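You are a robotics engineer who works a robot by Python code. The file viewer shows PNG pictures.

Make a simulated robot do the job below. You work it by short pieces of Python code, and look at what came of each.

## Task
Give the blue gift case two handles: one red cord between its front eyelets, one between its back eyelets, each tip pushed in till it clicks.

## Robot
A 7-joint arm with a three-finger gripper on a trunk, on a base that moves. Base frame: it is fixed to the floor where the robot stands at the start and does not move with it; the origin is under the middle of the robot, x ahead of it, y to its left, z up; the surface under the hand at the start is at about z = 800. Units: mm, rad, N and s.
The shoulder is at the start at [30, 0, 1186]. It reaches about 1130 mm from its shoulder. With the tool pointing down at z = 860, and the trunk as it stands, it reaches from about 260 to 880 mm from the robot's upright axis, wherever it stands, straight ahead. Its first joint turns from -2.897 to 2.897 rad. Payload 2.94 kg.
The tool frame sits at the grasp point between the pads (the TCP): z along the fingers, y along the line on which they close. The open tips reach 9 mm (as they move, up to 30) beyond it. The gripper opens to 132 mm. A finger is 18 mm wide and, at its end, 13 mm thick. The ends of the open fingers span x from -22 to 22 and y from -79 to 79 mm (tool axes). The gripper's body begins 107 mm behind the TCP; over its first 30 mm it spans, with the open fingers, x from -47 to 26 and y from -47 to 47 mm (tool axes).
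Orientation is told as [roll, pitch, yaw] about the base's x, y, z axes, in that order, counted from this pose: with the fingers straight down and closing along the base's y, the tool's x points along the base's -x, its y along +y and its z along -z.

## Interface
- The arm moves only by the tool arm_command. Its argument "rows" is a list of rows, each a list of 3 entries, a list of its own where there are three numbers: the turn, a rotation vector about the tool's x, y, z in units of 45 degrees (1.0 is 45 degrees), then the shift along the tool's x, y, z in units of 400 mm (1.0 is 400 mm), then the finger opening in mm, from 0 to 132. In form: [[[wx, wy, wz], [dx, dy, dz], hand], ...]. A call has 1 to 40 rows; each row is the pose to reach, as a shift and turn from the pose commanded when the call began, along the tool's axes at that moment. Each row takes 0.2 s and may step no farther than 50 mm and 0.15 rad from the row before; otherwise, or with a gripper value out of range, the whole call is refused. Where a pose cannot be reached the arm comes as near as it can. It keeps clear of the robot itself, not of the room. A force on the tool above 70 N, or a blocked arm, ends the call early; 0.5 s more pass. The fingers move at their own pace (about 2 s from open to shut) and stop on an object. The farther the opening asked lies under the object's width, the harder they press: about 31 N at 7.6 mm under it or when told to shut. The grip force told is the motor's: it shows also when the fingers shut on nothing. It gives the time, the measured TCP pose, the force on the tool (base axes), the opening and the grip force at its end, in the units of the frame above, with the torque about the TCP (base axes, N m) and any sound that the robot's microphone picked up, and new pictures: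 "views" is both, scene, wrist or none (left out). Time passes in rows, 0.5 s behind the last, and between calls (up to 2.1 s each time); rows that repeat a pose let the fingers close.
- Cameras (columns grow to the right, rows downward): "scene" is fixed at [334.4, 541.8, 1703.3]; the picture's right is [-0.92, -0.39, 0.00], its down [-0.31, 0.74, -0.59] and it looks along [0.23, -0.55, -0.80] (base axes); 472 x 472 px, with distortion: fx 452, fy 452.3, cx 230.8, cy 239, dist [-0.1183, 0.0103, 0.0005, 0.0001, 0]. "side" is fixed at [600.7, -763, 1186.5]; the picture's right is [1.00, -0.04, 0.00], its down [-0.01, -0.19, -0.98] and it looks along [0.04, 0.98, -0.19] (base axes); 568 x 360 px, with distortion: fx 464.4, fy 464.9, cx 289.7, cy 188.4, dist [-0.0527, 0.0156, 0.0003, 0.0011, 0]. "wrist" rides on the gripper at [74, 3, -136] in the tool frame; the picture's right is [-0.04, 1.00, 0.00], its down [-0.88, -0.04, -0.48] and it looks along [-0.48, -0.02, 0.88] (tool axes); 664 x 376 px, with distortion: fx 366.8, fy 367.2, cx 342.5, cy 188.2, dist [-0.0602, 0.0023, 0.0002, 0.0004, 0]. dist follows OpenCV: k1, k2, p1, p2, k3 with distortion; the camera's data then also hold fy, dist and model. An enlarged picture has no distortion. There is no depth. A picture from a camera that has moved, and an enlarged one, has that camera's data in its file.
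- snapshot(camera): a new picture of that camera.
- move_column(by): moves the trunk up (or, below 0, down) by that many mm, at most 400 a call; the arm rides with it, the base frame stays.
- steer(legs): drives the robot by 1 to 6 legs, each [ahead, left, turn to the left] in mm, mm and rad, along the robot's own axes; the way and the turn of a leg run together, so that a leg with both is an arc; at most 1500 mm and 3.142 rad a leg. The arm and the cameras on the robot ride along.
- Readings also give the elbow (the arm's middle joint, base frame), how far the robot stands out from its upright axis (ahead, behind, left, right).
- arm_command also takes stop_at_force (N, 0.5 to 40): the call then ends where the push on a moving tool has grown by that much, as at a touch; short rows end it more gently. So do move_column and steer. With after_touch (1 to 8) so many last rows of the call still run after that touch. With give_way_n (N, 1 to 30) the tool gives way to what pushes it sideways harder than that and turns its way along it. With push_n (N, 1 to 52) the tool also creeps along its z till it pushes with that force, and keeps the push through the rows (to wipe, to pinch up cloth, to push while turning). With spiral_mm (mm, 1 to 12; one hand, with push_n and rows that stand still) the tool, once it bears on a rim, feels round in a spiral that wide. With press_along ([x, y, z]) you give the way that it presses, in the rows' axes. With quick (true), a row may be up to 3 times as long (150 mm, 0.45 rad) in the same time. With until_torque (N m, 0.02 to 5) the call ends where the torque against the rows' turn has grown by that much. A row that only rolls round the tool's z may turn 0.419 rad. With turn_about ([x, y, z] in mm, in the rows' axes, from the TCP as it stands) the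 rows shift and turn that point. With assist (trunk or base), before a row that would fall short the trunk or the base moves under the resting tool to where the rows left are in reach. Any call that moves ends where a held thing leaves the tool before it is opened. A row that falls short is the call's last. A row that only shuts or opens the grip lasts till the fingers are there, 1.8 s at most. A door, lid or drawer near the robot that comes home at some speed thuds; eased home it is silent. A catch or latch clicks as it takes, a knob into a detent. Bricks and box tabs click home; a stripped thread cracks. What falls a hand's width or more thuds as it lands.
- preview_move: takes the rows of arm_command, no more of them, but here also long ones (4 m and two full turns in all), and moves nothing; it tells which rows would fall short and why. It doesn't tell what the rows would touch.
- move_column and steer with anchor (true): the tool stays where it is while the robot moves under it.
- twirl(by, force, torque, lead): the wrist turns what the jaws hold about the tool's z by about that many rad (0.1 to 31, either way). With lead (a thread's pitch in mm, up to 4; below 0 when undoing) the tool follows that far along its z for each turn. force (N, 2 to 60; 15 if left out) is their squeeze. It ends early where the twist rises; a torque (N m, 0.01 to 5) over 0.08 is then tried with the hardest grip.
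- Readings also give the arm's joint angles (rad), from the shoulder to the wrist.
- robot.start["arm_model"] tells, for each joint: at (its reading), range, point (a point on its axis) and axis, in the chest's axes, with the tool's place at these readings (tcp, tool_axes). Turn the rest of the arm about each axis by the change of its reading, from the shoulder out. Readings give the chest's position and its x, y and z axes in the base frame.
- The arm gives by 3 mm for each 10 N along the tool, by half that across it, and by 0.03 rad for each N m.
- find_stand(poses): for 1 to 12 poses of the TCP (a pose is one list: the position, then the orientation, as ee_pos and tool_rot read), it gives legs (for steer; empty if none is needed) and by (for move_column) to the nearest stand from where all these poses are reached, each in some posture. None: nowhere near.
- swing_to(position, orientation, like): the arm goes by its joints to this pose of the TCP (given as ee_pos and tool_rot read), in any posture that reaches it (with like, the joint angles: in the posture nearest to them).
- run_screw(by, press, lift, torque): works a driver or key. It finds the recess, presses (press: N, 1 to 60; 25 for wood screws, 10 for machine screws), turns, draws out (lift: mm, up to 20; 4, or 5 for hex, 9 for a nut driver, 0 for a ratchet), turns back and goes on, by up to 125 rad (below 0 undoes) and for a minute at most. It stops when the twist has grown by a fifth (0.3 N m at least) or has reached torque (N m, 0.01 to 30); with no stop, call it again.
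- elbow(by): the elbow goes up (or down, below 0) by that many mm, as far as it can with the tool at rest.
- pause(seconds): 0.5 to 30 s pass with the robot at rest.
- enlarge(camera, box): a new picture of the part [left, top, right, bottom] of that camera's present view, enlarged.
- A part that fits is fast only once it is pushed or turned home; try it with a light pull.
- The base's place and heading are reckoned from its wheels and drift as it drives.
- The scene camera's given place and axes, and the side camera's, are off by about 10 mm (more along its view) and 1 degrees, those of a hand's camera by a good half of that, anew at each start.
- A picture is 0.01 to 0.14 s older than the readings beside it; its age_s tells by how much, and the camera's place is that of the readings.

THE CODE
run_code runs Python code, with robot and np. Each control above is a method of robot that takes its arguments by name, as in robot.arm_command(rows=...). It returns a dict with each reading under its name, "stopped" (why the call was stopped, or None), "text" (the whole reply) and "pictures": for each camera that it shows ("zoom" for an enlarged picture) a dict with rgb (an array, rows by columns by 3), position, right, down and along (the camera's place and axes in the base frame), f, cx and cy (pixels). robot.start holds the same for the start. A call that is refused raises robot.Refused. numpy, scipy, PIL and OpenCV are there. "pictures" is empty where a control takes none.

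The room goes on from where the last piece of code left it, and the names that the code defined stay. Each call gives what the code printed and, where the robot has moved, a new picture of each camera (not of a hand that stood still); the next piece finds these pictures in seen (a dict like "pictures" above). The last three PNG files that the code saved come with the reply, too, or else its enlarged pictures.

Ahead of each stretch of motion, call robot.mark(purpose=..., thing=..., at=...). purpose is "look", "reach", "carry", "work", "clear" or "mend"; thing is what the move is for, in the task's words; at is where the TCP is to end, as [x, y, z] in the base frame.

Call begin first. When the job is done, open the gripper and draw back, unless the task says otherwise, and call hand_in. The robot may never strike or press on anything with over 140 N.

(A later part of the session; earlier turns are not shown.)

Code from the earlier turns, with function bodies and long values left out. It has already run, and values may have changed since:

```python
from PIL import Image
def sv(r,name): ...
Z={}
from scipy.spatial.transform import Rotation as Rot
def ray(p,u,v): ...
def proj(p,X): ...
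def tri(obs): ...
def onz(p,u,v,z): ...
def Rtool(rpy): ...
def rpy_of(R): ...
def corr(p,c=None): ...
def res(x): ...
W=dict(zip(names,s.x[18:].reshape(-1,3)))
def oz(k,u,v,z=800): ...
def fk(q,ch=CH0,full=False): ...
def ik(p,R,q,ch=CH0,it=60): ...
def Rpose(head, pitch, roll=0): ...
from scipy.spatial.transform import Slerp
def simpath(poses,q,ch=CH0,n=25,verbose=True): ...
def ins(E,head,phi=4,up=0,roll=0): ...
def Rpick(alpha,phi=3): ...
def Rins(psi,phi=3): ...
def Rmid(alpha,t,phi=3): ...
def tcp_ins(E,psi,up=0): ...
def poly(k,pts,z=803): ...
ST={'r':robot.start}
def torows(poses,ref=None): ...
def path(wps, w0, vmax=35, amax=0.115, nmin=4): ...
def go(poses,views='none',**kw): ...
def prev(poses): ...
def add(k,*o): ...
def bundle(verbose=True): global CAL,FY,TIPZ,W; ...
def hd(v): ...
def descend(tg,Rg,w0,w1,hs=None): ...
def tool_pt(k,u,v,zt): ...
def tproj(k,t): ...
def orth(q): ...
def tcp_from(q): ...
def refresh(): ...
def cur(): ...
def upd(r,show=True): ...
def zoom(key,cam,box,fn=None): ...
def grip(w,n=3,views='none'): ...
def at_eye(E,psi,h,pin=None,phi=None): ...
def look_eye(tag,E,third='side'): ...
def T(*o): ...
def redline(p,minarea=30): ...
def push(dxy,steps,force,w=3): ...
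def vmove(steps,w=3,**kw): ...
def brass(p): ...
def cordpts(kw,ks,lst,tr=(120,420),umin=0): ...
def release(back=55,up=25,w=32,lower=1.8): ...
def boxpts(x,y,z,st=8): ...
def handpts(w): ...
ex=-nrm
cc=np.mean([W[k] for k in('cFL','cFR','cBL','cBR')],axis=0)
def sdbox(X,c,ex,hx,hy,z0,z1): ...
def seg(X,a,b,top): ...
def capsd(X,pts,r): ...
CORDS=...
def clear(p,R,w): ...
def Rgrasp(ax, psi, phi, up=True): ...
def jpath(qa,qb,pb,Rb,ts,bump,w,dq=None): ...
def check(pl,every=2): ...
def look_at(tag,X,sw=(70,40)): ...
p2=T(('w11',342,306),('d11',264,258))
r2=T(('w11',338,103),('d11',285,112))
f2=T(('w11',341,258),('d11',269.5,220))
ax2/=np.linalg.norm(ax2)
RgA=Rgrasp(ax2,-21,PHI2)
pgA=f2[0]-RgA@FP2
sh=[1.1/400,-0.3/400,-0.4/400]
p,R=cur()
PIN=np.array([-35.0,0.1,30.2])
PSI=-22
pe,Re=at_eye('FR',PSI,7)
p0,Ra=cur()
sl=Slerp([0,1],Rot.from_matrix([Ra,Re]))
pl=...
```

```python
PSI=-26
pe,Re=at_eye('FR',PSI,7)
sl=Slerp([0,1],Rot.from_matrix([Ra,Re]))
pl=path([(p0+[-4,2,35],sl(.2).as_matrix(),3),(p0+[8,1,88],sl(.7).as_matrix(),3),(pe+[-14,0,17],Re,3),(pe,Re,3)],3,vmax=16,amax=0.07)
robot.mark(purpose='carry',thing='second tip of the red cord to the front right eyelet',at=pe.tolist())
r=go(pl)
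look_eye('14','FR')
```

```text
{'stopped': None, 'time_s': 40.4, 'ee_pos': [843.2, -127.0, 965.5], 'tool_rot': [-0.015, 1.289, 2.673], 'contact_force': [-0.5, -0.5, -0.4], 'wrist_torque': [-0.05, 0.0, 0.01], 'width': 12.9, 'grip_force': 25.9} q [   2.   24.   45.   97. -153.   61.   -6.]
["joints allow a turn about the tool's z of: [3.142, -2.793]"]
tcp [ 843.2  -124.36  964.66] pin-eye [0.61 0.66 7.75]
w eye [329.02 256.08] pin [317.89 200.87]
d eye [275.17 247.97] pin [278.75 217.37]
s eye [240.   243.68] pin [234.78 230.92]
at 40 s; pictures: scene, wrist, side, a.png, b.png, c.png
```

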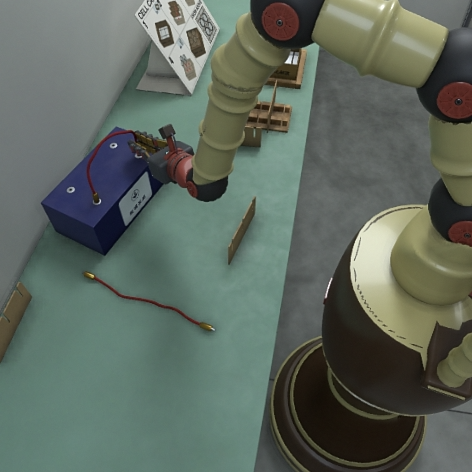

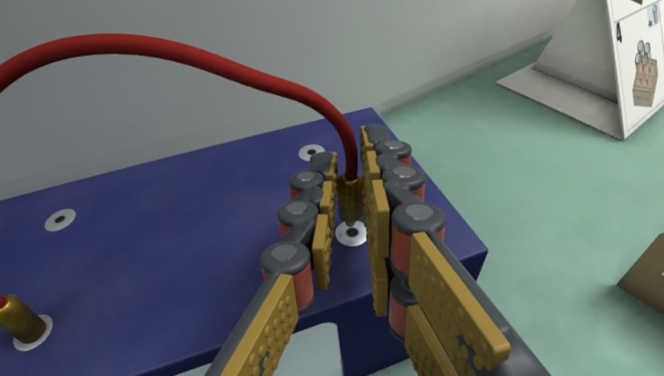

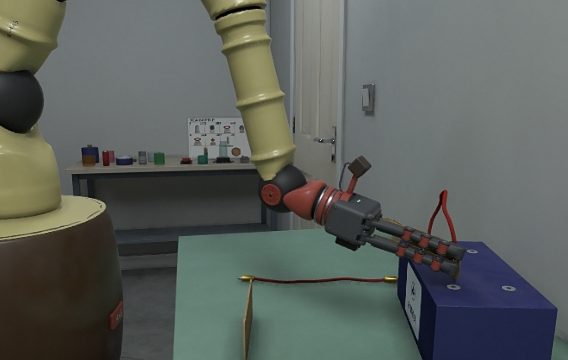

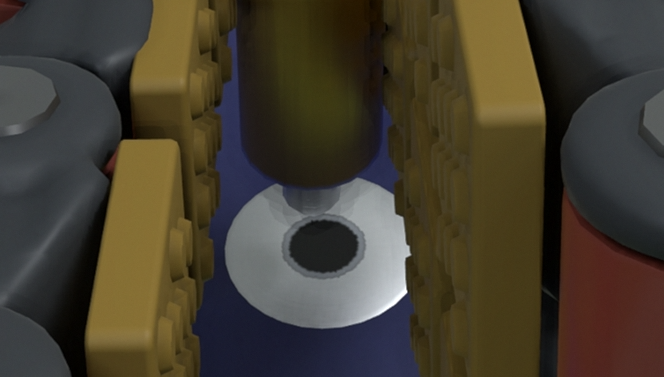

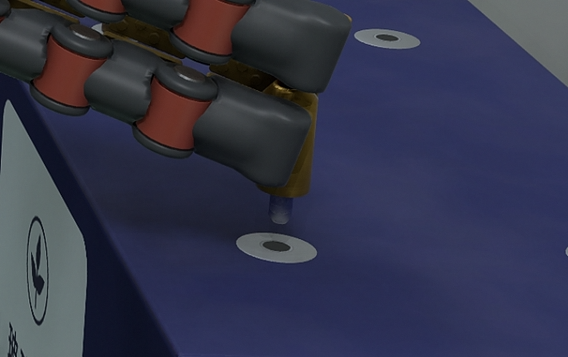

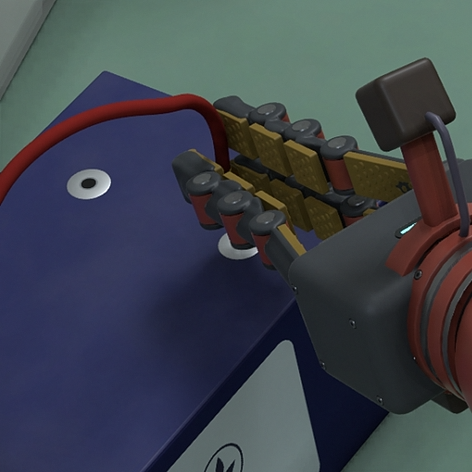

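```python
def crop(k,box,fn,g=1.0,s=4):
    im=Image.fromarray(Z[k]['rgb']).crop(box);im=im.resize((im.width*s,im.height*s),Image.BICUBIC)
    Image.fromarray(np.clip(np.array(im).astype(float)*g,0,255).astype('uint8')).save(fn)
crop('w14',(220,130,420,330),'a.png',1.4,4);crop('d14',(230,160,330,270),'b.png',1.9,7)
e,ee=T(('w14',323.5,246.5),('d14',276.5,246));pt,pe_=T(('w14',311.5,204),('d14',280,221.5))
print(e,ee,pt,pe_,pt-e)
p,R=cur();print(R.T@(pt-p),R.T@(e-p))
```

```text
[ 860.52 -133.26  915.46] [0.2, 0.2] [ 861.19 -132.48  921.51] [0.1, 0.1] [0.67 0.78 6.05]
[-35.97  -0.46  30.93] [-41.86   0.56  32.36]
at 40 s; pictures: a.png, b.png
```

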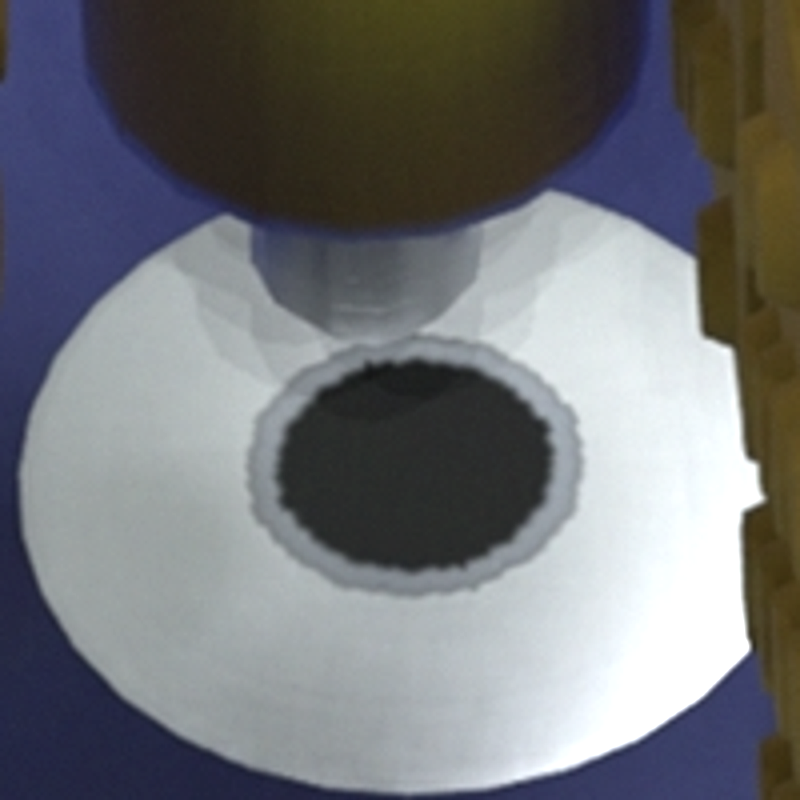

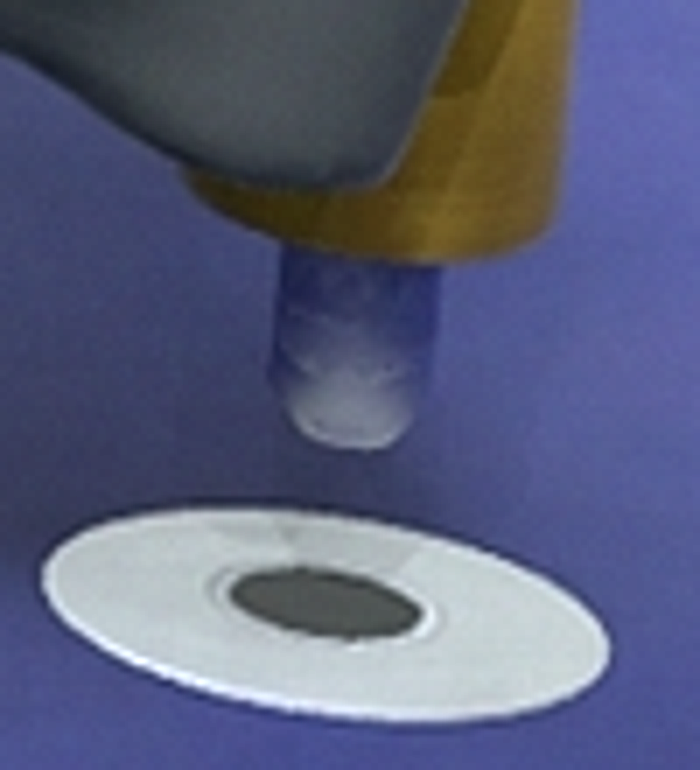

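```python
p,R=cur()
robot.mark(purpose='work',thing='push the second tip into the front right eyelet',at=(p+[-.5,-.8,-15.3]).tolist())
r=push([-0.5,-0.8],[1.5,3,4.5,6,7.5,9,10.5,12,13,14,15,16,17,18,19],20)
look_eye('15','FR')
```

```text
{'stopped': None, 'time_s': 43.9, 'ee_pos': [842.1, -127.5, 949.3], 'tool_rot': [-0.017, 1.298, 2.67], 'contact_force': [-2.2, -1.0, 8.2], 'wrist_torque': [-0.09, -0.04, -0.02], 'width': 12.9, 'grip_force': 25.4} q [   2.   26.   45.   95. -153.   63.   -6.]
["joints allow a turn about the tool's z of: [3.142, -2.793]", 'heard: snap']
tcp [ 842.14 -127.51  948.51] pin-eye [-0.04 -2.64 -8.19]
w eye [330.81 258.63] pin [359.88 308.72]
d eye [275.17 247.97] pin [276.79 283.37]
s eye [240.   243.68] pin [246.41 253.67]
at 44 s; pictures: scene, wrist, side, a.png, b.png, c.png
```

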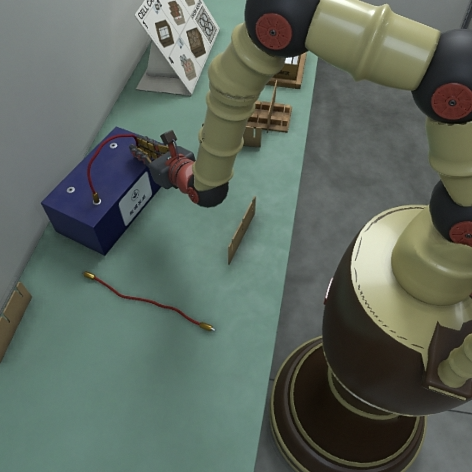

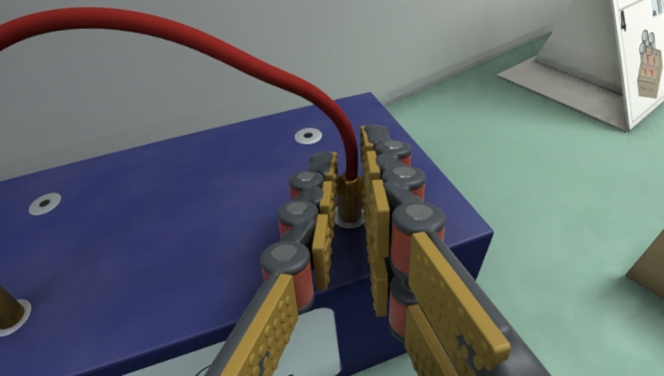

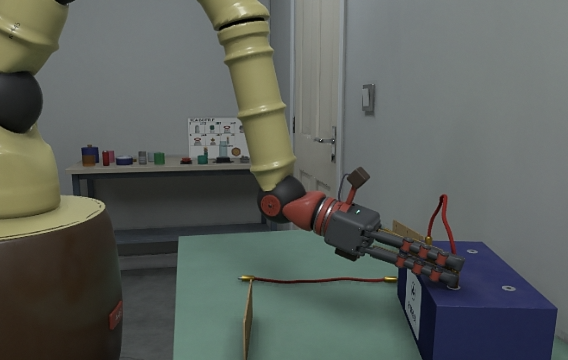

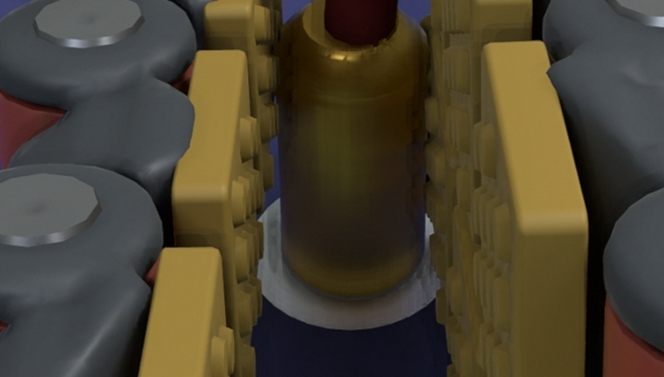

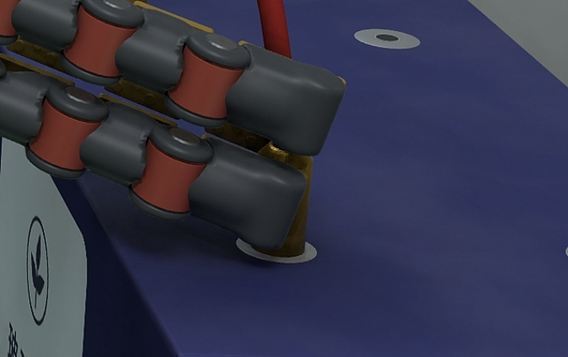

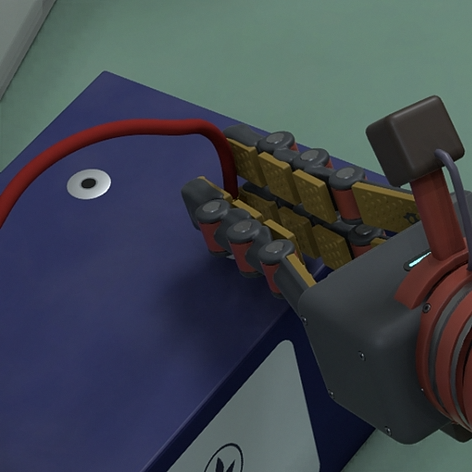

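```python
p,R=cur()
robot.mark(purpose='work',thing='light pull on the second tip to check it',at=(p+[0,0,1]).tolist())
r=vmove([1.8,3.4,4.4,5,5,5])
print(cur()[0])
q=dict(robot.start['pictures']['side'],cam='side');u,v=proj(corr(q),W['FR']+[0,0,6])
zoom('d16','side',[u-47,v-38,u+48,v+22],'a.png')
zoom('d16b','side',[370,180,568,305],'b.png')
zoom('s16b','scene',[70,220,230,380],'c.png')
```

```text
{'stopped': None, 'time_s': 45.2, 'ee_pos': [842.3, -127.7, 949.5], 'tool_rot': [-0.018, 1.287, 2.669], 'contact_force': [1.7, 0.8, -4.8], 'wrist_torque': [0.02, -0.03, 0.03], 'width': 12.9, 'grip_force': 25.7} q [   2.   26.   45.   96. -154.   62.   -6.]
['mean force: [1.94, 0.63, -3.61]', "joints allow a turn about the tool's z of: [3.142, -2.793]"]
[ 842.1  -127.5   948.53]
at 45 s; pictures: scene, wrist, side, a.png, b.png, c.png
```

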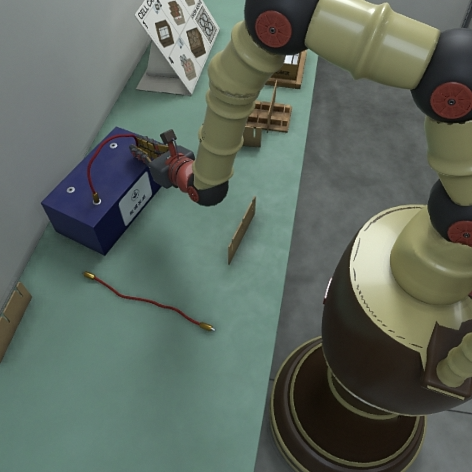

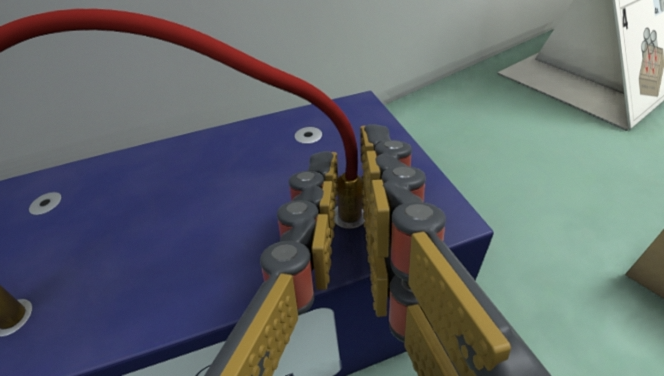

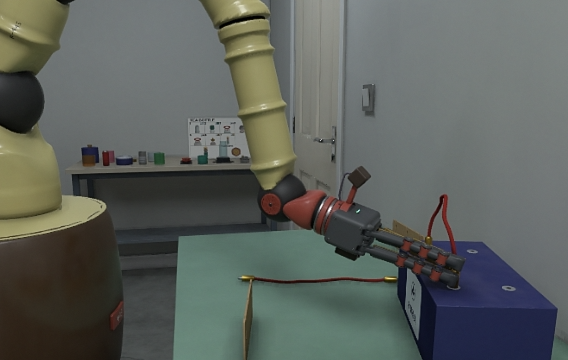

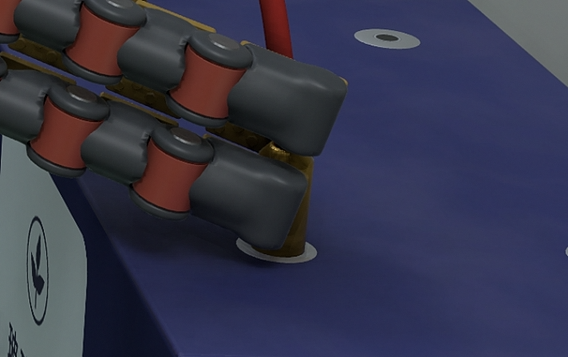

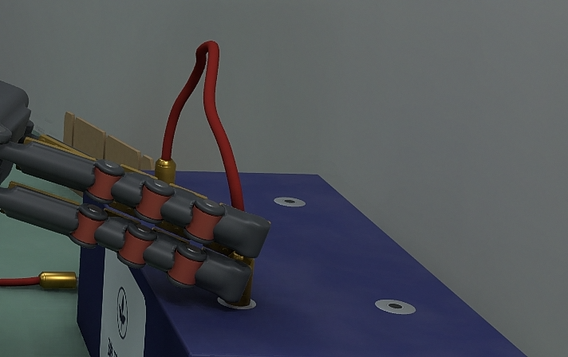

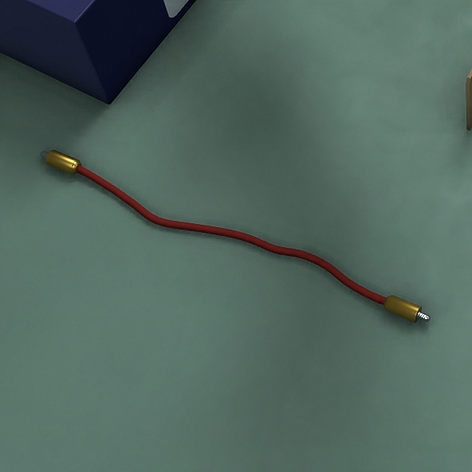

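```python
from scipy.interpolate import splprep,splev
from scipy import ndimage as ndi
def centerline(k,guide,z=804.2):
    m=redline(Z[k]).astype(float);g=np.array(guide,float)
    tck,_=splprep(g.T,s=0,k=min(3,len(g)-1));ts=np.linspace(0,1,120);P_=np.array(splev(ts,tck)).T;D=np.array(splev(ts,tck,der=1)).T;D/=np.linalg.norm(D,axis=1)[:,None]
    out=[]
    for p,d in zip(P_,D):
        n=np.array([-d[1],d[0]]);o=np.linspace(-12,12,97);v=ndi.map_coordinates(m,[p[1]+o*n[1],p[0]+o*n[0]],order=1)
        if 4<v.sum()/4<11.5: out.append(p+n*(o@v)/v.sum())
    return np.array([oz(k,u,v,z) for u,v in out])
clA=centerline('s_cord',[(153,404),(157,370),(156,335),(162,300),(174,277),(182,240),(196,205),(211,175),(218,150),(217,100),(221,69)])
clB=centerline('s16b',[(384,300),(352,284),(328,264),(300,254),(275,248),(240,235),(200,228),(160,220),(130,201),(105,184),(81,170)])
def fitrest(cl,N=28,s=8,zfun=None):
    d=np.r_[0,np.cumsum(np.linalg.norm(np.diff(cl,axis=0),axis=1))]
    tck,_=splprep(cl[:,:2].T,u=d/d[-1],s=s);P_=np.array(splev(np.linspace(-.005,1.005,400),tck)).T
    d=np.r_[0,np.cumsum(np.linalg.norm(np.diff(P_,axis=0),axis=1))];ss=np.linspace(0,d[-1],N+1)
    X=np.c_[np.interp(ss,d,P_[:,0]),np.interp(ss,d,P_[:,1]),np.zeros(N+1)]
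    return X,ss
XA,sA=fitrest(clA,s=5);XB,sB=fitrest(clB,s=5)
for X,ss in((XA,sA),(XB,sB)):
    print(ss[-1],X[0],X[-1],np.degrees(np.arctan2(*np.diff(X,axis=0)[:,1::-1].T)).round(0))
zoom('dB','side',[235,225,405,333],'a.png')
zoom('sB1','scene',[150,285,229,364],'b.png')
zoom('sB2','scene',[75,250,154,329],'c.png')
```

```text
279.5594893758281 [652.71 363.22   0.  ] [741.69 101.96   0.  ] [-67. -65. -63. -59. -59. -63. -72. -79. -83. -80. -75. -74. -76. -80.
 -83. -85. -86. -84. -80. -74. -66. -59. -57. -59. -62. -65. -68. -69.]
279.9440905442126 [557.48 179.74   0.  ] [832.59 166.99   0.  ] [  1.  -5. -10. -15. -17. -14.  -6.   5.  10.   8.  -0.  -3.   3.   8.
  10.  12.  13.  13.  10.   2. -10. -18. -17. -12. -12. -12. -10.  -7.]
at 45 s; pictures: a.png, b.png, c.png
```

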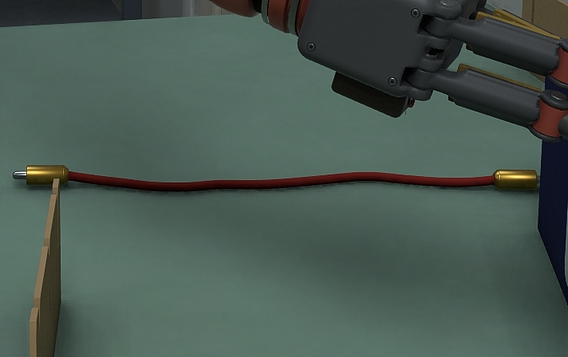

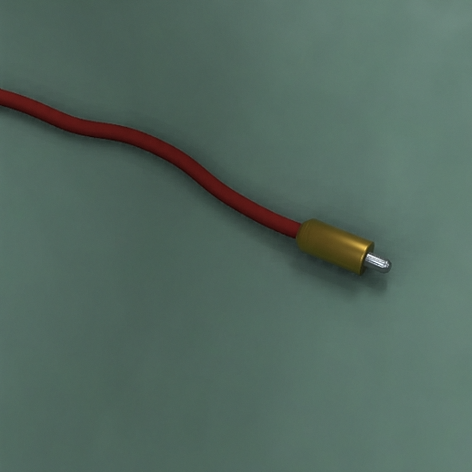

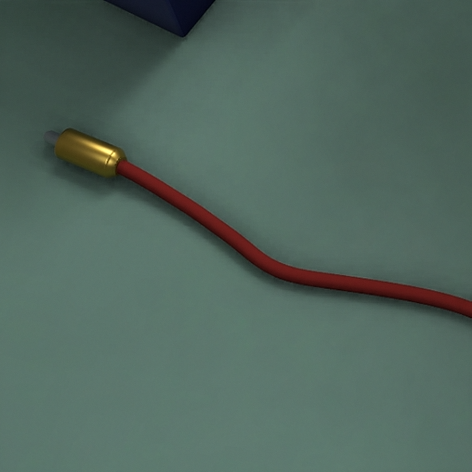

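```python
def rod(X,d0,dN,Rh,p0,Lg,mt,th=None,iters=1500,rate=0.25,floor=None):
    # X rest points (table frame), d0: held sleeve's cord-exit direction, dN: free sleeve's pin direction; Rh: rotation of held sleeve from the table pose
    E=np.vstack([np.diff(X,axis=0),dN*28]);n=len(E);l=10.
    m=np.r_[np.ones(n-1)*l,mt];k=np.ones(n)*Lg**3/l;k[0]*=1;k[-1]*=1
    th=np.zeros((n,3)) if th is None else th.copy()
    for it in range(iters):
        J=Rot.from_rotvec(th).as_matrix();Rr=np.empty((n,3,3));R=Rh
        for i in range(n): R=R@J[i];Rr[i]=R
        V=np.einsum('nij,nj->ni',Rr,E);Pp=p0+np.vstack([np.zeros(3),np.cumsum(V,axis=0)]);C=(Pp[:-1]+Pp[1:])/2
        M=np.cumsum(m[::-1])[::-1];MC=np.cumsum((m[:,None]*C)[::-1],axis=0)[::-1]
        tau=np.cross(MC-M[:,None]*Pp[:-1],[0,0,-1.])
        tl=np.einsum('nji,nj->ni',Rr,tau)/k[:,None]
        d=tl-th;th+=rate*d
        if np.abs(d).max()<2e-5: break
    return Pp,th,it
def unit(a): return np.array([np.cos(np.radians(a)),np.sin(np.radians(a)),0])
def withz(X,ss,droop,bump=0,sb=200):
    Y=X.copy();Y[:,2]=droop*(np.exp(-(ss/25)**2)+np.exp(-((ss-ss[-1])/25)**2))+bump*np.exp(-((ss-sb)/22)**2);return Y
def Rheld(alpha,psi): return Rmid(psi+180,1,0)@Rmid(alpha,0,0).T
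for droop,bump in((0,0),(3.6,6),(0,6)):
  for Lg,mt in((70,10),(80,40),(90,80)):
    X=withz(XA,sA,droop,bump)
    Pp,th,it=rod(X,None,unit(-68),Rheld(107.2,-82),np.array([877.2,33.4,943.5]),Lg,mt,iters=1200,rate=0.12)
    print(droop,bump,Lg,mt,it,'rear',Pp[-2].round(0),'axis',(Pp[-1]-Pp[-2])/28,'apex %.0f'%Pp[:,2].max(),'az %.0f'%hd(Pp[-2]-Pp[0]))
```

```text
0 0 70 10 93 rear [792.  21. 740.] axis [-0.08 -0.01 -1.  ] apex 962 az -172
0 0 80 40 94 rear [780.  20. 754.] axis [-0.09 -0.01 -1.  ] apex 967 az -172
0 0 90 80 96 rear [771.  19. 765.] axis [-0.1  -0.01 -0.99] apex 971 az -172
3.6 6 70 10 1199 rear [954.  13. 723.] axis [-0.    0.01 -1.  ] apex 955 az -15
3.6 6 80 40 1199 rear [970.  11. 735.] axis [ 0.02 -0.   -1.  ] apex 957 az -14
3.6 6 90 80 1199 rear [983.   6. 746.] axis [ 0.04 -0.01 -1.  ] apex 959 az -14
0 6 70 10 1199 rear [955.  45. 723.] axis [-0.01  0.01 -1.  ] apex 955 az 8
0 6 80 40 1199 rear [971.  50. 736.] axis [ 0.02  0.01 -1.  ] apex 958 az 10
0 6 90 80 1199 rear [983.  55. 747.] axis [ 0.04  0.02 -1.  ] apex 960 az 11
at 45 s; pictures: none, as the robot has not moved
```

```python
import time
t0=time.time()
for droop,bump in((0,0),(3.6,6),(3.6,0)):
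  for Lg,mt in((110,10),(130,40),(160,120),(200,300)):
    X=withz(XA,sA,droop,bump)
    Pp,th,it=rod(X,None,unit(-68),Rheld(107.2,-82),np.array([877.2,33.4,943.5]),Lg,mt,iters=1500,rate=0.3)
    print(droop,bump,Lg,mt,it,'rear',Pp[-2].round(0),'r %.0f'%np.linalg.norm((Pp[-2]-Pp[0])[:2]),'axis',(Pp[-1]-Pp[-2])/28,'apex %.0f'%Pp[:,2].max(),'az %.0f'%hd(Pp[-2]-Pp[0]))
print(time.time()-t0)
```

```text
0 0 110 10 40 rear [677.   5. 869.] r 202 axis [-0.68 -0.1  -0.73] apex 994 az -172
0 0 130 40 45 rear [657.   2. 930.] r 222 axis [-0.84 -0.12 -0.53] apex 1004 az -172
0 0 160 120 55 rear [1111.   66.  973.] r 236 axis [ 0.86  0.12 -0.5 ] apex 1019 az 8
0 0 200 300 49 rear [1107.   66.  998.] r 232 axis [ 0.89  0.13 -0.43] apex 1035 az 8
3.6 6 110 10 1499 rear [1030. -108.  848.] r 208 axis [ 0.43 -0.34 -0.83] apex 975 az -43
3.6 6 130 40 1499 rear [666.  99. 930.] r 221 axis [-0.81  0.27 -0.53] apex 1005 az 163
3.6 6 160 120 1499 rear [882. 261. 975.] r 227 axis [ 0.06  0.9  -0.43] apex 1019 az 89
3.6 6 200 300 1306 rear [975. 239. 997.] r 227 axis [ 0.43  0.81 -0.4 ] apex 1032 az 65
3.6 0 110 10 1499 rear [1025. -115.  849.] r 209 axis [ 0.42 -0.36 -0.83] apex 976 az -45
3.6 0 130 40 1499 rear [ 875. -198.  922.] r 231 axis [ 0.04 -0.8  -0.6 ] apex 998 az -91
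3.6 0 160 120 52 rear [964. 245. 975.] r 229 axis [ 0.37  0.81 -0.45] apex 1019 az 68
3.6 0 200 300 937 rear [1019.  212.  998.] r 228 axis [ 0.59  0.7  -0.4 ] apex 1034 az 52
3.8107733726501465
at 45 s; pictures: none, as the robot has not moved
```

```python
B1f=oz('sB1',366,258,807.7);B1r=oz('sB1',299,230,807.7);B1p=oz('sB1',391,267,807.7)
B2f=oz('sB2',62,143,807.7);B2r=oz('sB2',123,167,807.7);B2p=oz('sB2',44,135,807.7)
aB1=hd(B1p-B1r);aB2=hd(B2p-B2r);print(B1f,B1r,aB1,B2f,B2r,aB2)
def sim(X,ss,alpha,dN,droop,bump,sb=200,Lg=108,mt=10):
    Y=withz(X,ss,droop,bump,sb);Rh=Rheld(alpha,0)
    th=None
    for t in(0,.4,.7,.9):
        _,th,_=rod(Y,None,dN,Rmid(180,t,0)@Rmid(alpha,0,0).T,np.zeros(3),Lg,mt,th,iters=100,rate=.2)
    Pp,th,it=rod(Y,None,dN,Rh,np.zeros(3),Lg,mt,th,iters=2500,rate=.15)
    return 'dev %.0f r %.0f dz %.0f it %d'%(hd(Pp[-2]),np.linalg.norm(Pp[-2][:2]),Pp[-2][2],it)
for droop in(0,1,2,3.6):
    print(droop,'A2',sim(XA,sA,107.2,unit(-68),droop,6),'| B1',sim(XB,sB,aB1,unit(aB2),droop,0),'| B2',sim(XB[::-1].copy(),sB,aB2,unit(aB1),droop,0))
```

```text
[529.98 182.46 807.7 ] [557.07 181.46 807.7 ] 178.67979989512938 [859.57 167.91 807.7 ] [830.85 168.4  807.7 ] -1.5460320577544053
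0 A2 dev 106 r 199 dz -107 it 2499 | B1 dev -84 r 197 dz -107 it 2499 | B2 dev -89 r 200 dz -109 it 2499
1 A2 dev 89 r 199 dz -107 it 2499 | B1 dev -69 r 197 dz -107 it 2499 | B2 dev -79 r 201 dz -109 it 2499
2 A2 dev 73 r 199 dz -108 it 2499 | B1 dev -56 r 198 dz -106 it 2499 | B2 dev -70 r 201 dz -109 it 2448
3.6 A2 dev 53 r 201 dz -107 it 2499 | B1 dev -42 r 201 dz -105 it 2318 | B2 dev -57 r 203 dz -108 it 2016
at 45 s; pictures: none, as the robot has not moved
```

```python
CORDS['A']=[W['FL'],W['FL']+[0,0,45],[884,20,995],[889,-5,1022],[886,-40,1030],[876,-80,1012],[868,-115,988],W['FR']+[0,0,45],W['FR']]
RgB=Rpick(aB1,2);tgB=B1f+RgB[:,0]*26.8-RgB[:,2]*22;tgB[2]=830
p0,Ra=cur();p0=p0-[0,0,1.2]
def release_path(wps,w=32,lower=1.2,**kw):
    p,R=cur();ST['pose']=(p-[0,0,lower],R)
    pl=[(p-[0,0,lower],R,w)]*3+path(wps,w,**kw);ST['pose']=(p,R);return pl
wps=[(p0-Ra[:,2]*30+[0,0,3],Ra,32),([740,-60,985],Rmid(148,.68,2),32),([625,100,965],Rmid(158,.28,2),30),(tgB+[3,-6,75],Rmid(175,.02,2),30),(tgB+[0,0,42],RgB,30)]
pl=release_path(wps,vmax=33,amax=0.1)
check(pl);prev(pl)
```

```text
0 [ 842. -127.  947.] [   2.   27.   46.   95. -154.   62.   -5.] 0.000 {'case': (2.8, 'fing'), 'cordA': (10.5, 'fing')}
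2 [ 842. -127.  947.] [   2.   27.   46.   95. -154.   62.   -5.] 0.000 {'case': (2.8, 'fing'), 'cordA': (10.5, 'fing')}
4 [ 816. -115.  959.] [   0.   23.   47.   99. -152.   64.   -5.] 0.000 {'case': (14.1, 'fing'), 'cordA': (17.7, 'fing')}
6 [765. -82. 980.] [  -6.   15.   44.  108. -141.   56.   -8.] 0.000 {}
8 [723. -42. 985.] [ -11.   11.   38.  115. -124.   43.  -18.] 0.000 {}
10 [687.   7. 981.] [ -16.    9.   31.  120. -110.   33.  -28.] 0.000 {}
12 [655.  57. 974.] [-19.  11.  23. 124. -96.  24. -42.] 0.000 {}
14 [626.  99. 965.] [-20.  17.  11. 130. -76.  16. -65.] 0.000 {}
16 [597. 133. 952.] [ -21.   26.   -5.  136.  -35.   14. -109.] 0.000 {}
18 [571. 162. 928.] [ -23.   31.   -7.  135.   -7.   18. -141.] 0.000 {}
20 [559. 178. 897.] [ -23.   35.   -6.  132.    1.   19. -154.] 0.000 {}
22 [558. 182. 872.] [ -24.   39.   -5.  130.    3.   18. -158.] 0.000 {'table': (41.7, 'fing')}
23 every row is in reach
at 45 s; pictures: scene, wrist, side
```

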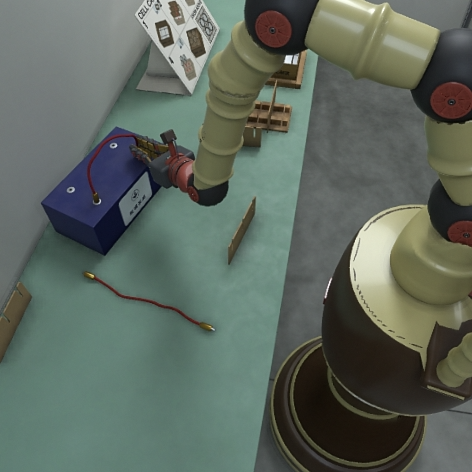

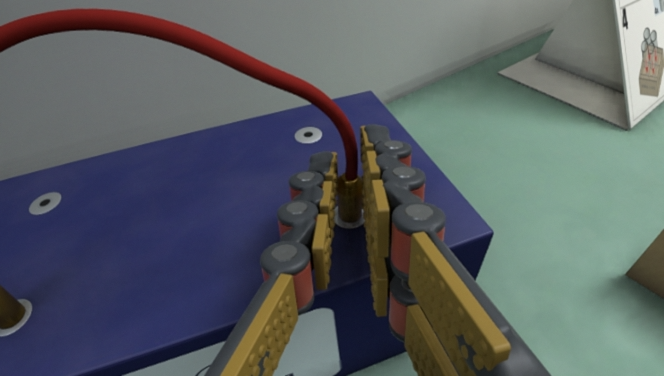

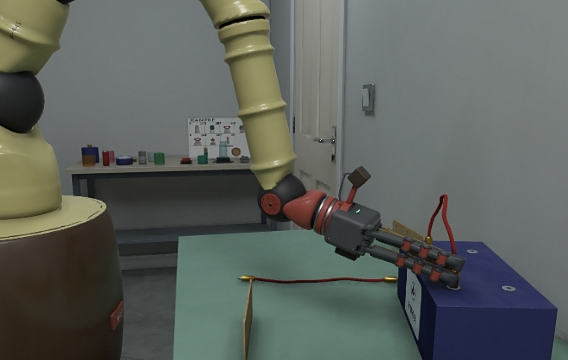

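```python
pl=release_path([(p0-Ra[:,2]*34+[0,0,3],Ra,32)],vmax=20)
robot.mark(purpose='clear',thing='second tip, seated in the front right eyelet',at=pl[-1][0].tolist())
r=go(pl)
wps=[([740,-60,985],Rmid(145,.68,2),32),([630,100,965],Rmid(149,.28,2),30),(tgB+[3,-6,75],Rmid(173,.02,2),30),(tgB+[0,0,42],RgB,30)]
pl=path(wps,32,vmax=33,amax=0.1)
robot.mark(purpose='reach',thing='near tip of the second red cord',at=tgB.tolist())
r=go(pl)
look_at('17',(B1f+B1r)/2)
p,R=cur();print(p,tgB)
for k in 'wds': print(k,[proj(corr(Z[k+'17']),X) for X in(B1r,B1f,B1p)])
```

```text
{'stopped': None, 'time_s': 47.2, 'ee_pos': [811.1, -112.3, 961.8], 'tool_rot': [-0.015, 1.288, 2.672], 'contact_force': [-0.8, -0.6, -0.1], 'wrist_torque': [0.0, -0.01, 0.02], 'width': 31.7, 'grip_force': 0.1} q [   0.   22.   47.  100. -152.   64.   -5.]
["joints allow a turn about the tool's z of: [3.142, -2.967]"]
{'stopped': None, 'time_s': 51.7, 'ee_pos': [557.9, 182.2, 872.2], 'tool_rot': [0.007, -0.042, 3.118], 'contact_force': [0.0, 0.0, 1.1], 'wrist_torque': [-0.02, -0.01, 0.01], 'width': 30.6, 'grip_force': 0.1} q [ -23.   34.    4.  126.    2.   19. -157.]
["joints allow a turn about the tool's z of: [5.76, -0.175]"]
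[557.7  183.07 872.19] [557.53 181.82 830.  ]
w [array([331.35,  88.45]), array([334.2, 279.8]), array([338.92, 343.21])]
d [array([321.53, 177.03]), array([246.64, 176.72]), array([219.47, 177.14])]
s [array([198.  , 218.85]), array([265.07, 246.88]), array([290.1 , 255.89])]
at 52 s; pictures: scene, wrist, side, a.png, b.png, c.png
```

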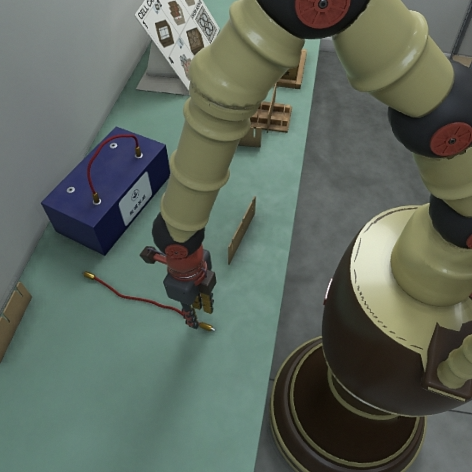

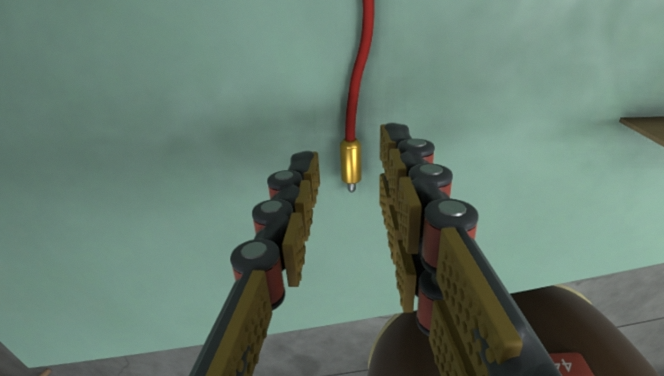

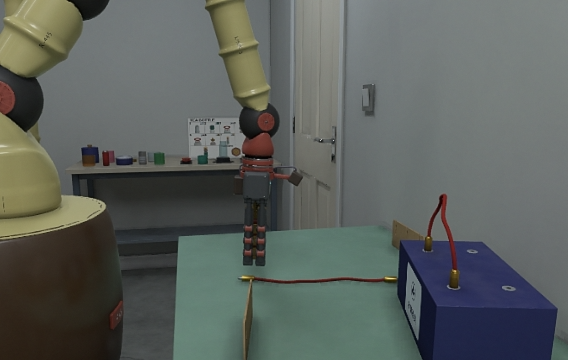

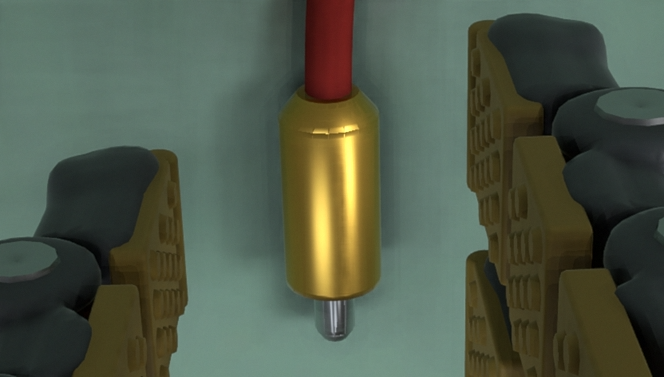

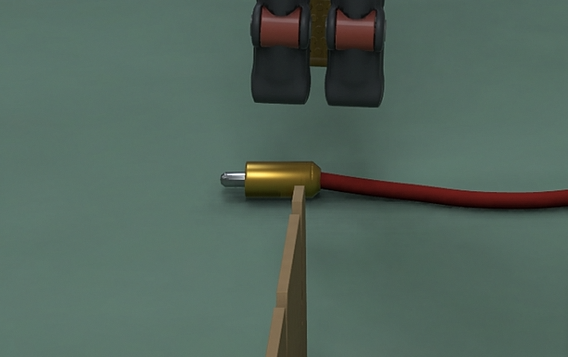

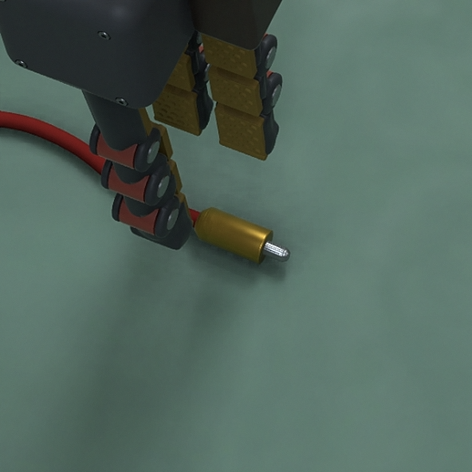

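```python
rr=T(('w17',329,93),('d17',320,180));ff=T(('w17',333.5,279),('d17',245.5,179.5),('s17',264.5,247));pp=T(('w17',335,339),('d17',220,179.5),('s17',290,256))
print(rr,ff,pp);p,R=cur();print([R.T@(x[0]-p) for x in(rr,ff,pp)])
al=hd(oz('w17',335,339,807.3)-oz('w17',329,93,807.3));print(al)
RgB=Rpick(al,2);tgB=ff[0]+RgB[:,0]*26.6-RgB[:,2]*22.5;tgB[2]=ff[0][2]+22.3;print(tgB)
robot.mark(purpose='reach',thing='near tip of the second red cord',at=tgB.tolist())
r=go(descend(tgB,RgB,30,23),stop_at_force=2.5)
look_at('18',(ff[0]+rr[0])/2)
p,R=cur();print(p,[R.T@(x[0]-p) for x in(rr,ff,pp)])
```

```text
(array([556.27, 181.76, 806.56]), [0.2, 0.2]) (array([529.86, 182.38, 806.92]), [0.2, 0.4, 0.5]) (array([520.37, 182.43, 806.89]), [0.4, 0.1, 0.4])
[array([ 1.25,  1.02, 65.64]), array([-25.15,   1.08,  66.34]), array([-34.64,   1.28,  66.76])]
178.3547391036074
[557.22 181.6  829.22]
{'stopped': None, 'time_s': 54.6, 'ee_pos': [557.6, 181.7, 830.1], 'tool_rot': [0.002, -0.034, 3.117], 'contact_force': [-0.6, 0.5, 0.8], 'wrist_torque': [-0.02, 0.01, 0.03], 'width': 22.4, 'grip_force': 0.1} q [ -23.   38.    6.  124.    3.   14. -158.]
["joints allow a turn about the tool's z of: [5.76, -0.175]"]
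[556.96 181.89 829.33] [array([ 0.07,  0.09, 22.79]), array([-26.34,   0.16,  23.31]), array([-35.82,   0.36,  23.65])]
at 55 s; pictures: scene, wrist, side, a.png, b.png, c.png
```

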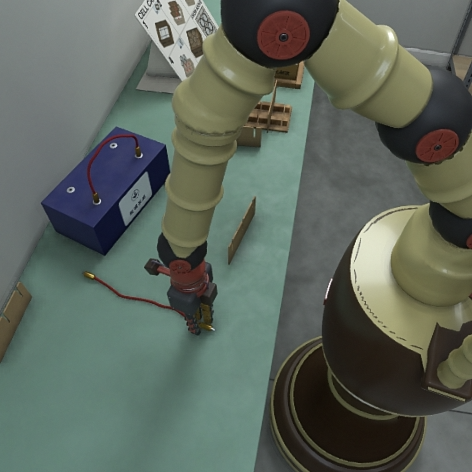

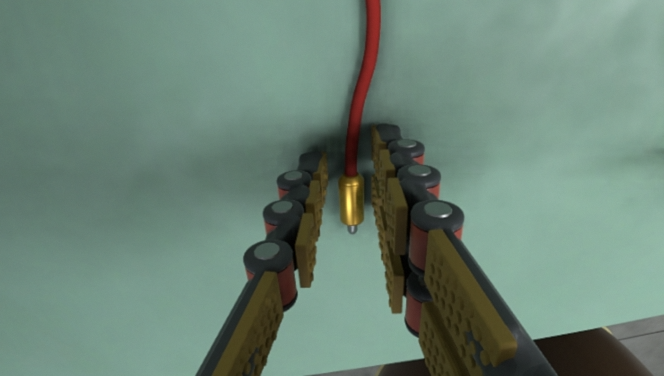

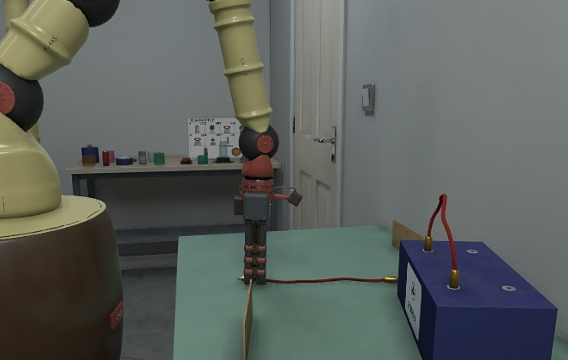

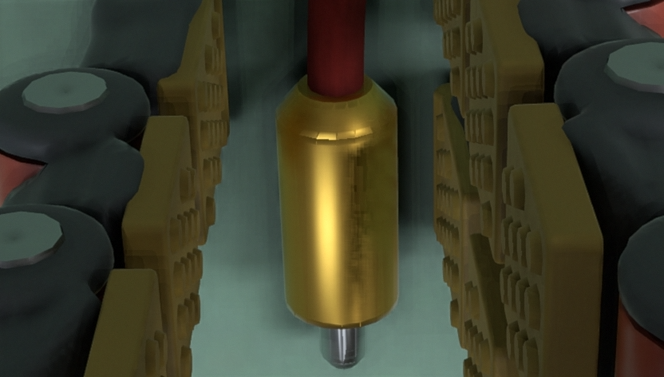

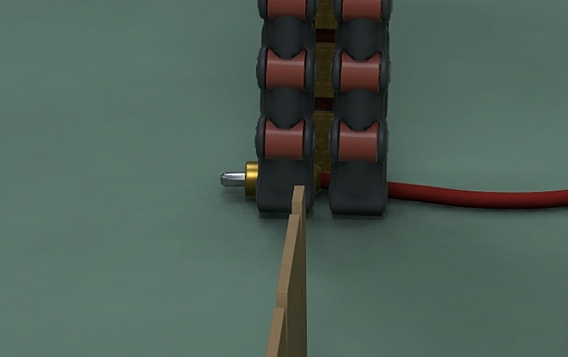

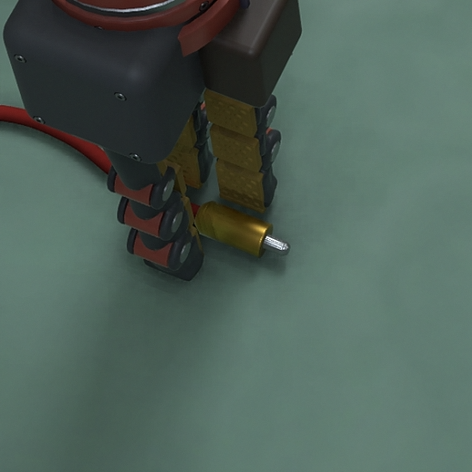

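```python
r=grip(3,2)
XS=np.c_[np.linspace(0,280,29),np.zeros(29),np.zeros(29)];TAB={};th=None
for t in np.linspace(0,1,11):
    Pp,th,it=rod(XS,None,unit(0),Rot.from_euler('y',-90*t,degrees=True).as_matrix(),np.zeros(3),106,10,th,iters=400,rate=.2);TAB[round(t,1)]=Pp
    if round(t*10)%2==0: print(round(t,1),Pp[-1].round(0))
def cordshape(p,R):
    a=R@np.array([np.cos(np.radians(2)),0,-np.sin(np.radians(2))]);t=np.clip(np.arcsin(np.clip(a[2],-1,1))/(np.pi/2),0,1)
    return t,a
PHI=2.0;PIN=np.array([-35.8,0.2,23.6]);AT=np.array([-np.cos(np.radians(PHI)),0,np.sin(np.radians(PHI))])
def Rr_(alpha,t,rho): return Rmid(alpha,t,PHI)@Rot.from_rotvec(AT*np.radians(rho)).as_matrix()
pe,Re=at_eye('BL',-68,235)
print(np.allclose(Rr_(84,1,-28),Re,atol=1e-6),pe)
p0,Ra=cur()
wps=[(p0+[6,3,45],Rr_(176,.03,0),3),([615,225,1010],Rr_(148,.22,-8),3),([720,235,1160],Rr_(110,.52,-20),3),([850,150,1205],Rr_(88,.8,-28),3),(pe,Re,3)]
pl=path(wps,3,vmax=30,amax=0.085)
check(pl,3);prev(pl)
az=0
for i,(p,R,w) in enumerate(pl):
    t,a=cordshape(p,R)
    if t<.9: az=hd(a)
    C=p+R@np.array([0,0,22.8])+TAB[round(t,1)]@Rot.from_euler('z',az,degrees=True).as_matrix().T
    C[:,2]=np.maximum(C[:,2],803)
    if i%2==0: print(i,'t %.2f az %.0f'%(t,az),C[-1].round(0),'case %.0f handle %.0f'%(sdbox(C,cc,ex,80,150,790,915.3).min(),capsd(C,CORDS['A'],3).min()))
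```

```text
{'stopped': None, 'time_s': 56.0, 'ee_pos': [558.1, 181.2, 829.5], 'tool_rot': [0.004, -0.035, 3.118], 'contact_force': [0.9, 0.4, -0.3], 'wrist_torque': [-0.02, -0.02, 0.03], 'width': 13.0, 'grip_force': 25.6} q [ -23.   38.    6.  124.    3.   14. -158.]
['mean force: [-0.01, -0.31, 0.36]', "joints allow a turn about the tool's z of: [5.76, -0.175]"]
0.0 [ 124.    0. -265.]
0.2 [ 145.    0. -246.]
0.4 [ 164.    0. -224.]
0.6 [ 181.    0. -198.]
0.8 [ 196.    0. -168.]
1.0 [ 207.    0. -133.]
True [ 948.83   47.54 1186.27]
0 [558. 182. 839.] [ -24.   37.    6.  124.    2.   15. -156.] 0.000 {'table': (9.1, 'fing')}
3 [571. 191. 907.] [ -25.   29.    3.  127.   -5.   17. -142.] 0.000 {}
6 [593. 213. 966.] [ -29.   23.    2.  128.  -20.   17. -113.] 0.000 {}
9 [ 621.  226. 1021.] [-33.  18.   3. 126. -41.  22. -78.] 0.000 {}
12 [ 651.  231. 1078.] [-37.  16.   3. 122. -51.  33. -56.] 0.000 {}
15 [ 687.  234. 1130.] [-40.  19.   1. 114. -56.  48. -46.] 0.000 {}
18 [ 731.  233. 1167.] [-41.  26.  -1. 104. -59.  64. -41.] 0.000 {}
21 [ 793.  196. 1195.] [-38.  36.  -2.  93. -65.  77. -43.] 0.000 {}
24 [ 859.  143. 1205.] [-32.  45.  -3.  83. -74.  85. -47.] 0.000 {}
27 [ 919.   82. 1197.] [-26.  54.  -4.  75. -83.  89. -52.] 0.000 {}
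30 [ 949.   48. 1186.] [-23.  58.  -4.  70. -88.  90. -55.] 0.000 {}
31 every row is in reach
0 t 0.01 az -2 [681. 178. 803.] case 179 handle 265
2 t 0.04 az -5 [689. 175. 803.] case 170 handle 258
4 t 0.09 az -11 [712. 171. 803.] case 148 handle 240
6 t 0.15 az -20 [725. 166. 803.] case 134 handle 228
8 t 0.21 az -30 [744. 151. 803.] case 110 handle 207
10 t 0.27 az -40 [759. 127. 803.] case 88 handle 179
12 t 0.33 az -48 [764. 111. 823.] case 79 handle 154
14 t 0.39 az -57 [776.  89. 872.] case 66 handle 120
16 t 0.47 az -65 [786.  69. 917.] case 53 handle 94
18 t 0.55 az -73 [795.  56. 941.] case 50 handle 82
20 t 0.64 az -80 [814.  18. 976.] case 64 handle 63
22 t 0.73 az -87 [ 837.  -28. 1008.] case 93 handle 49
24 t 0.82 az -93 [ 858.  -72. 1030.] case 115 handle 22
26 t 0.90 az -95 [ 889. -118. 1046.] case 131 handle 48
28 t 0.97 az -95 [ 923. -162. 1057.] case 142 handle 97
30 t 1.00 az -95 [ 938. -180. 1052.] case 137 handle 112
at 56 s; pictures: scene, wrist, side
```

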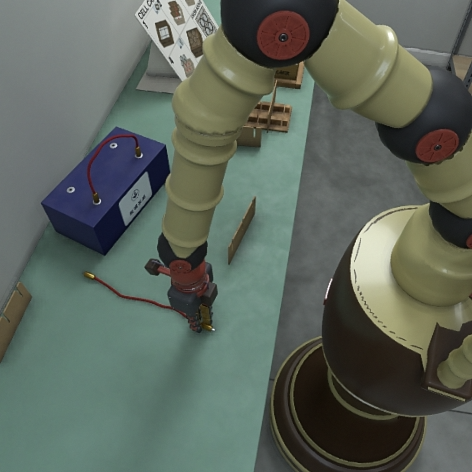

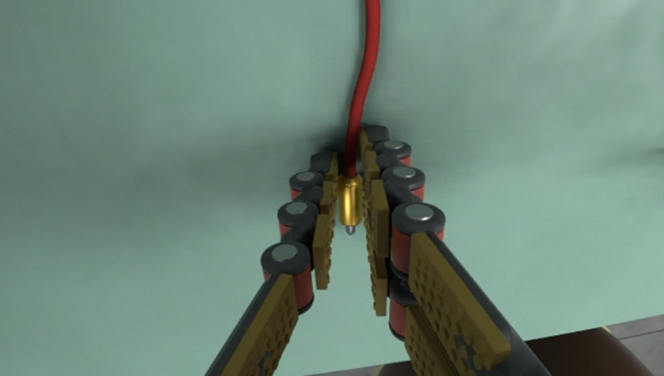

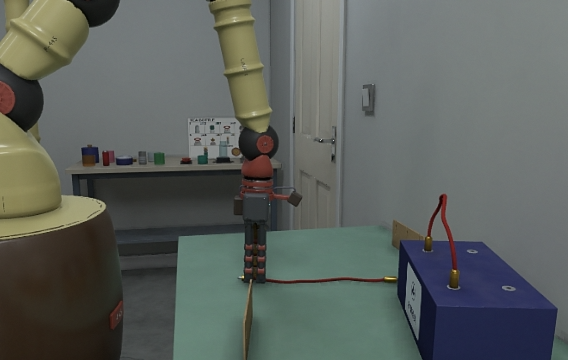

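```python
pe,Re=at_eye('BL',-68,235)
wps=[(p0+[8,3,45],Rr_(176,.03,0),3),([625,225,1010],Rr_(148,.22,-8),3),([725,235,1170],Rr_(110,.54,-20),3),([850,150,1220],Rr_(88,.83,-28),3),(pe,Re,3)]
pl=path(wps,3,vmax=28,amax=0.08);print(len(pl))
robot.mark(purpose='carry',thing='first tip of the second red cord to the back left eyelet',at=at_eye('BL',-68,5)[0].tolist())
r=go(pl)
zoom('d19','side',[380,60,568,300],'a.png')
zoom('s19','scene',[0,30,200,230],'b.png')
```

```text
33
{'stopped': None, 'time_s': 63.3, 'ee_pos': [949.0, 45.3, 1188.4], 'tool_rot': [-0.053, 1.53, 1.897], 'contact_force': [1.0, 0.0, -0.8], 'wrist_torque': [0.06, 0.03, -0.04], 'width': 13.0, 'grip_force': 25.4} q [-23.  55.   1.  70. -88.  89. -54.]
["joints allow a turn about the tool's z of: [3.84, -1.92]"]
at 64 s; pictures: scene, wrist, side, a.png, b.png
```

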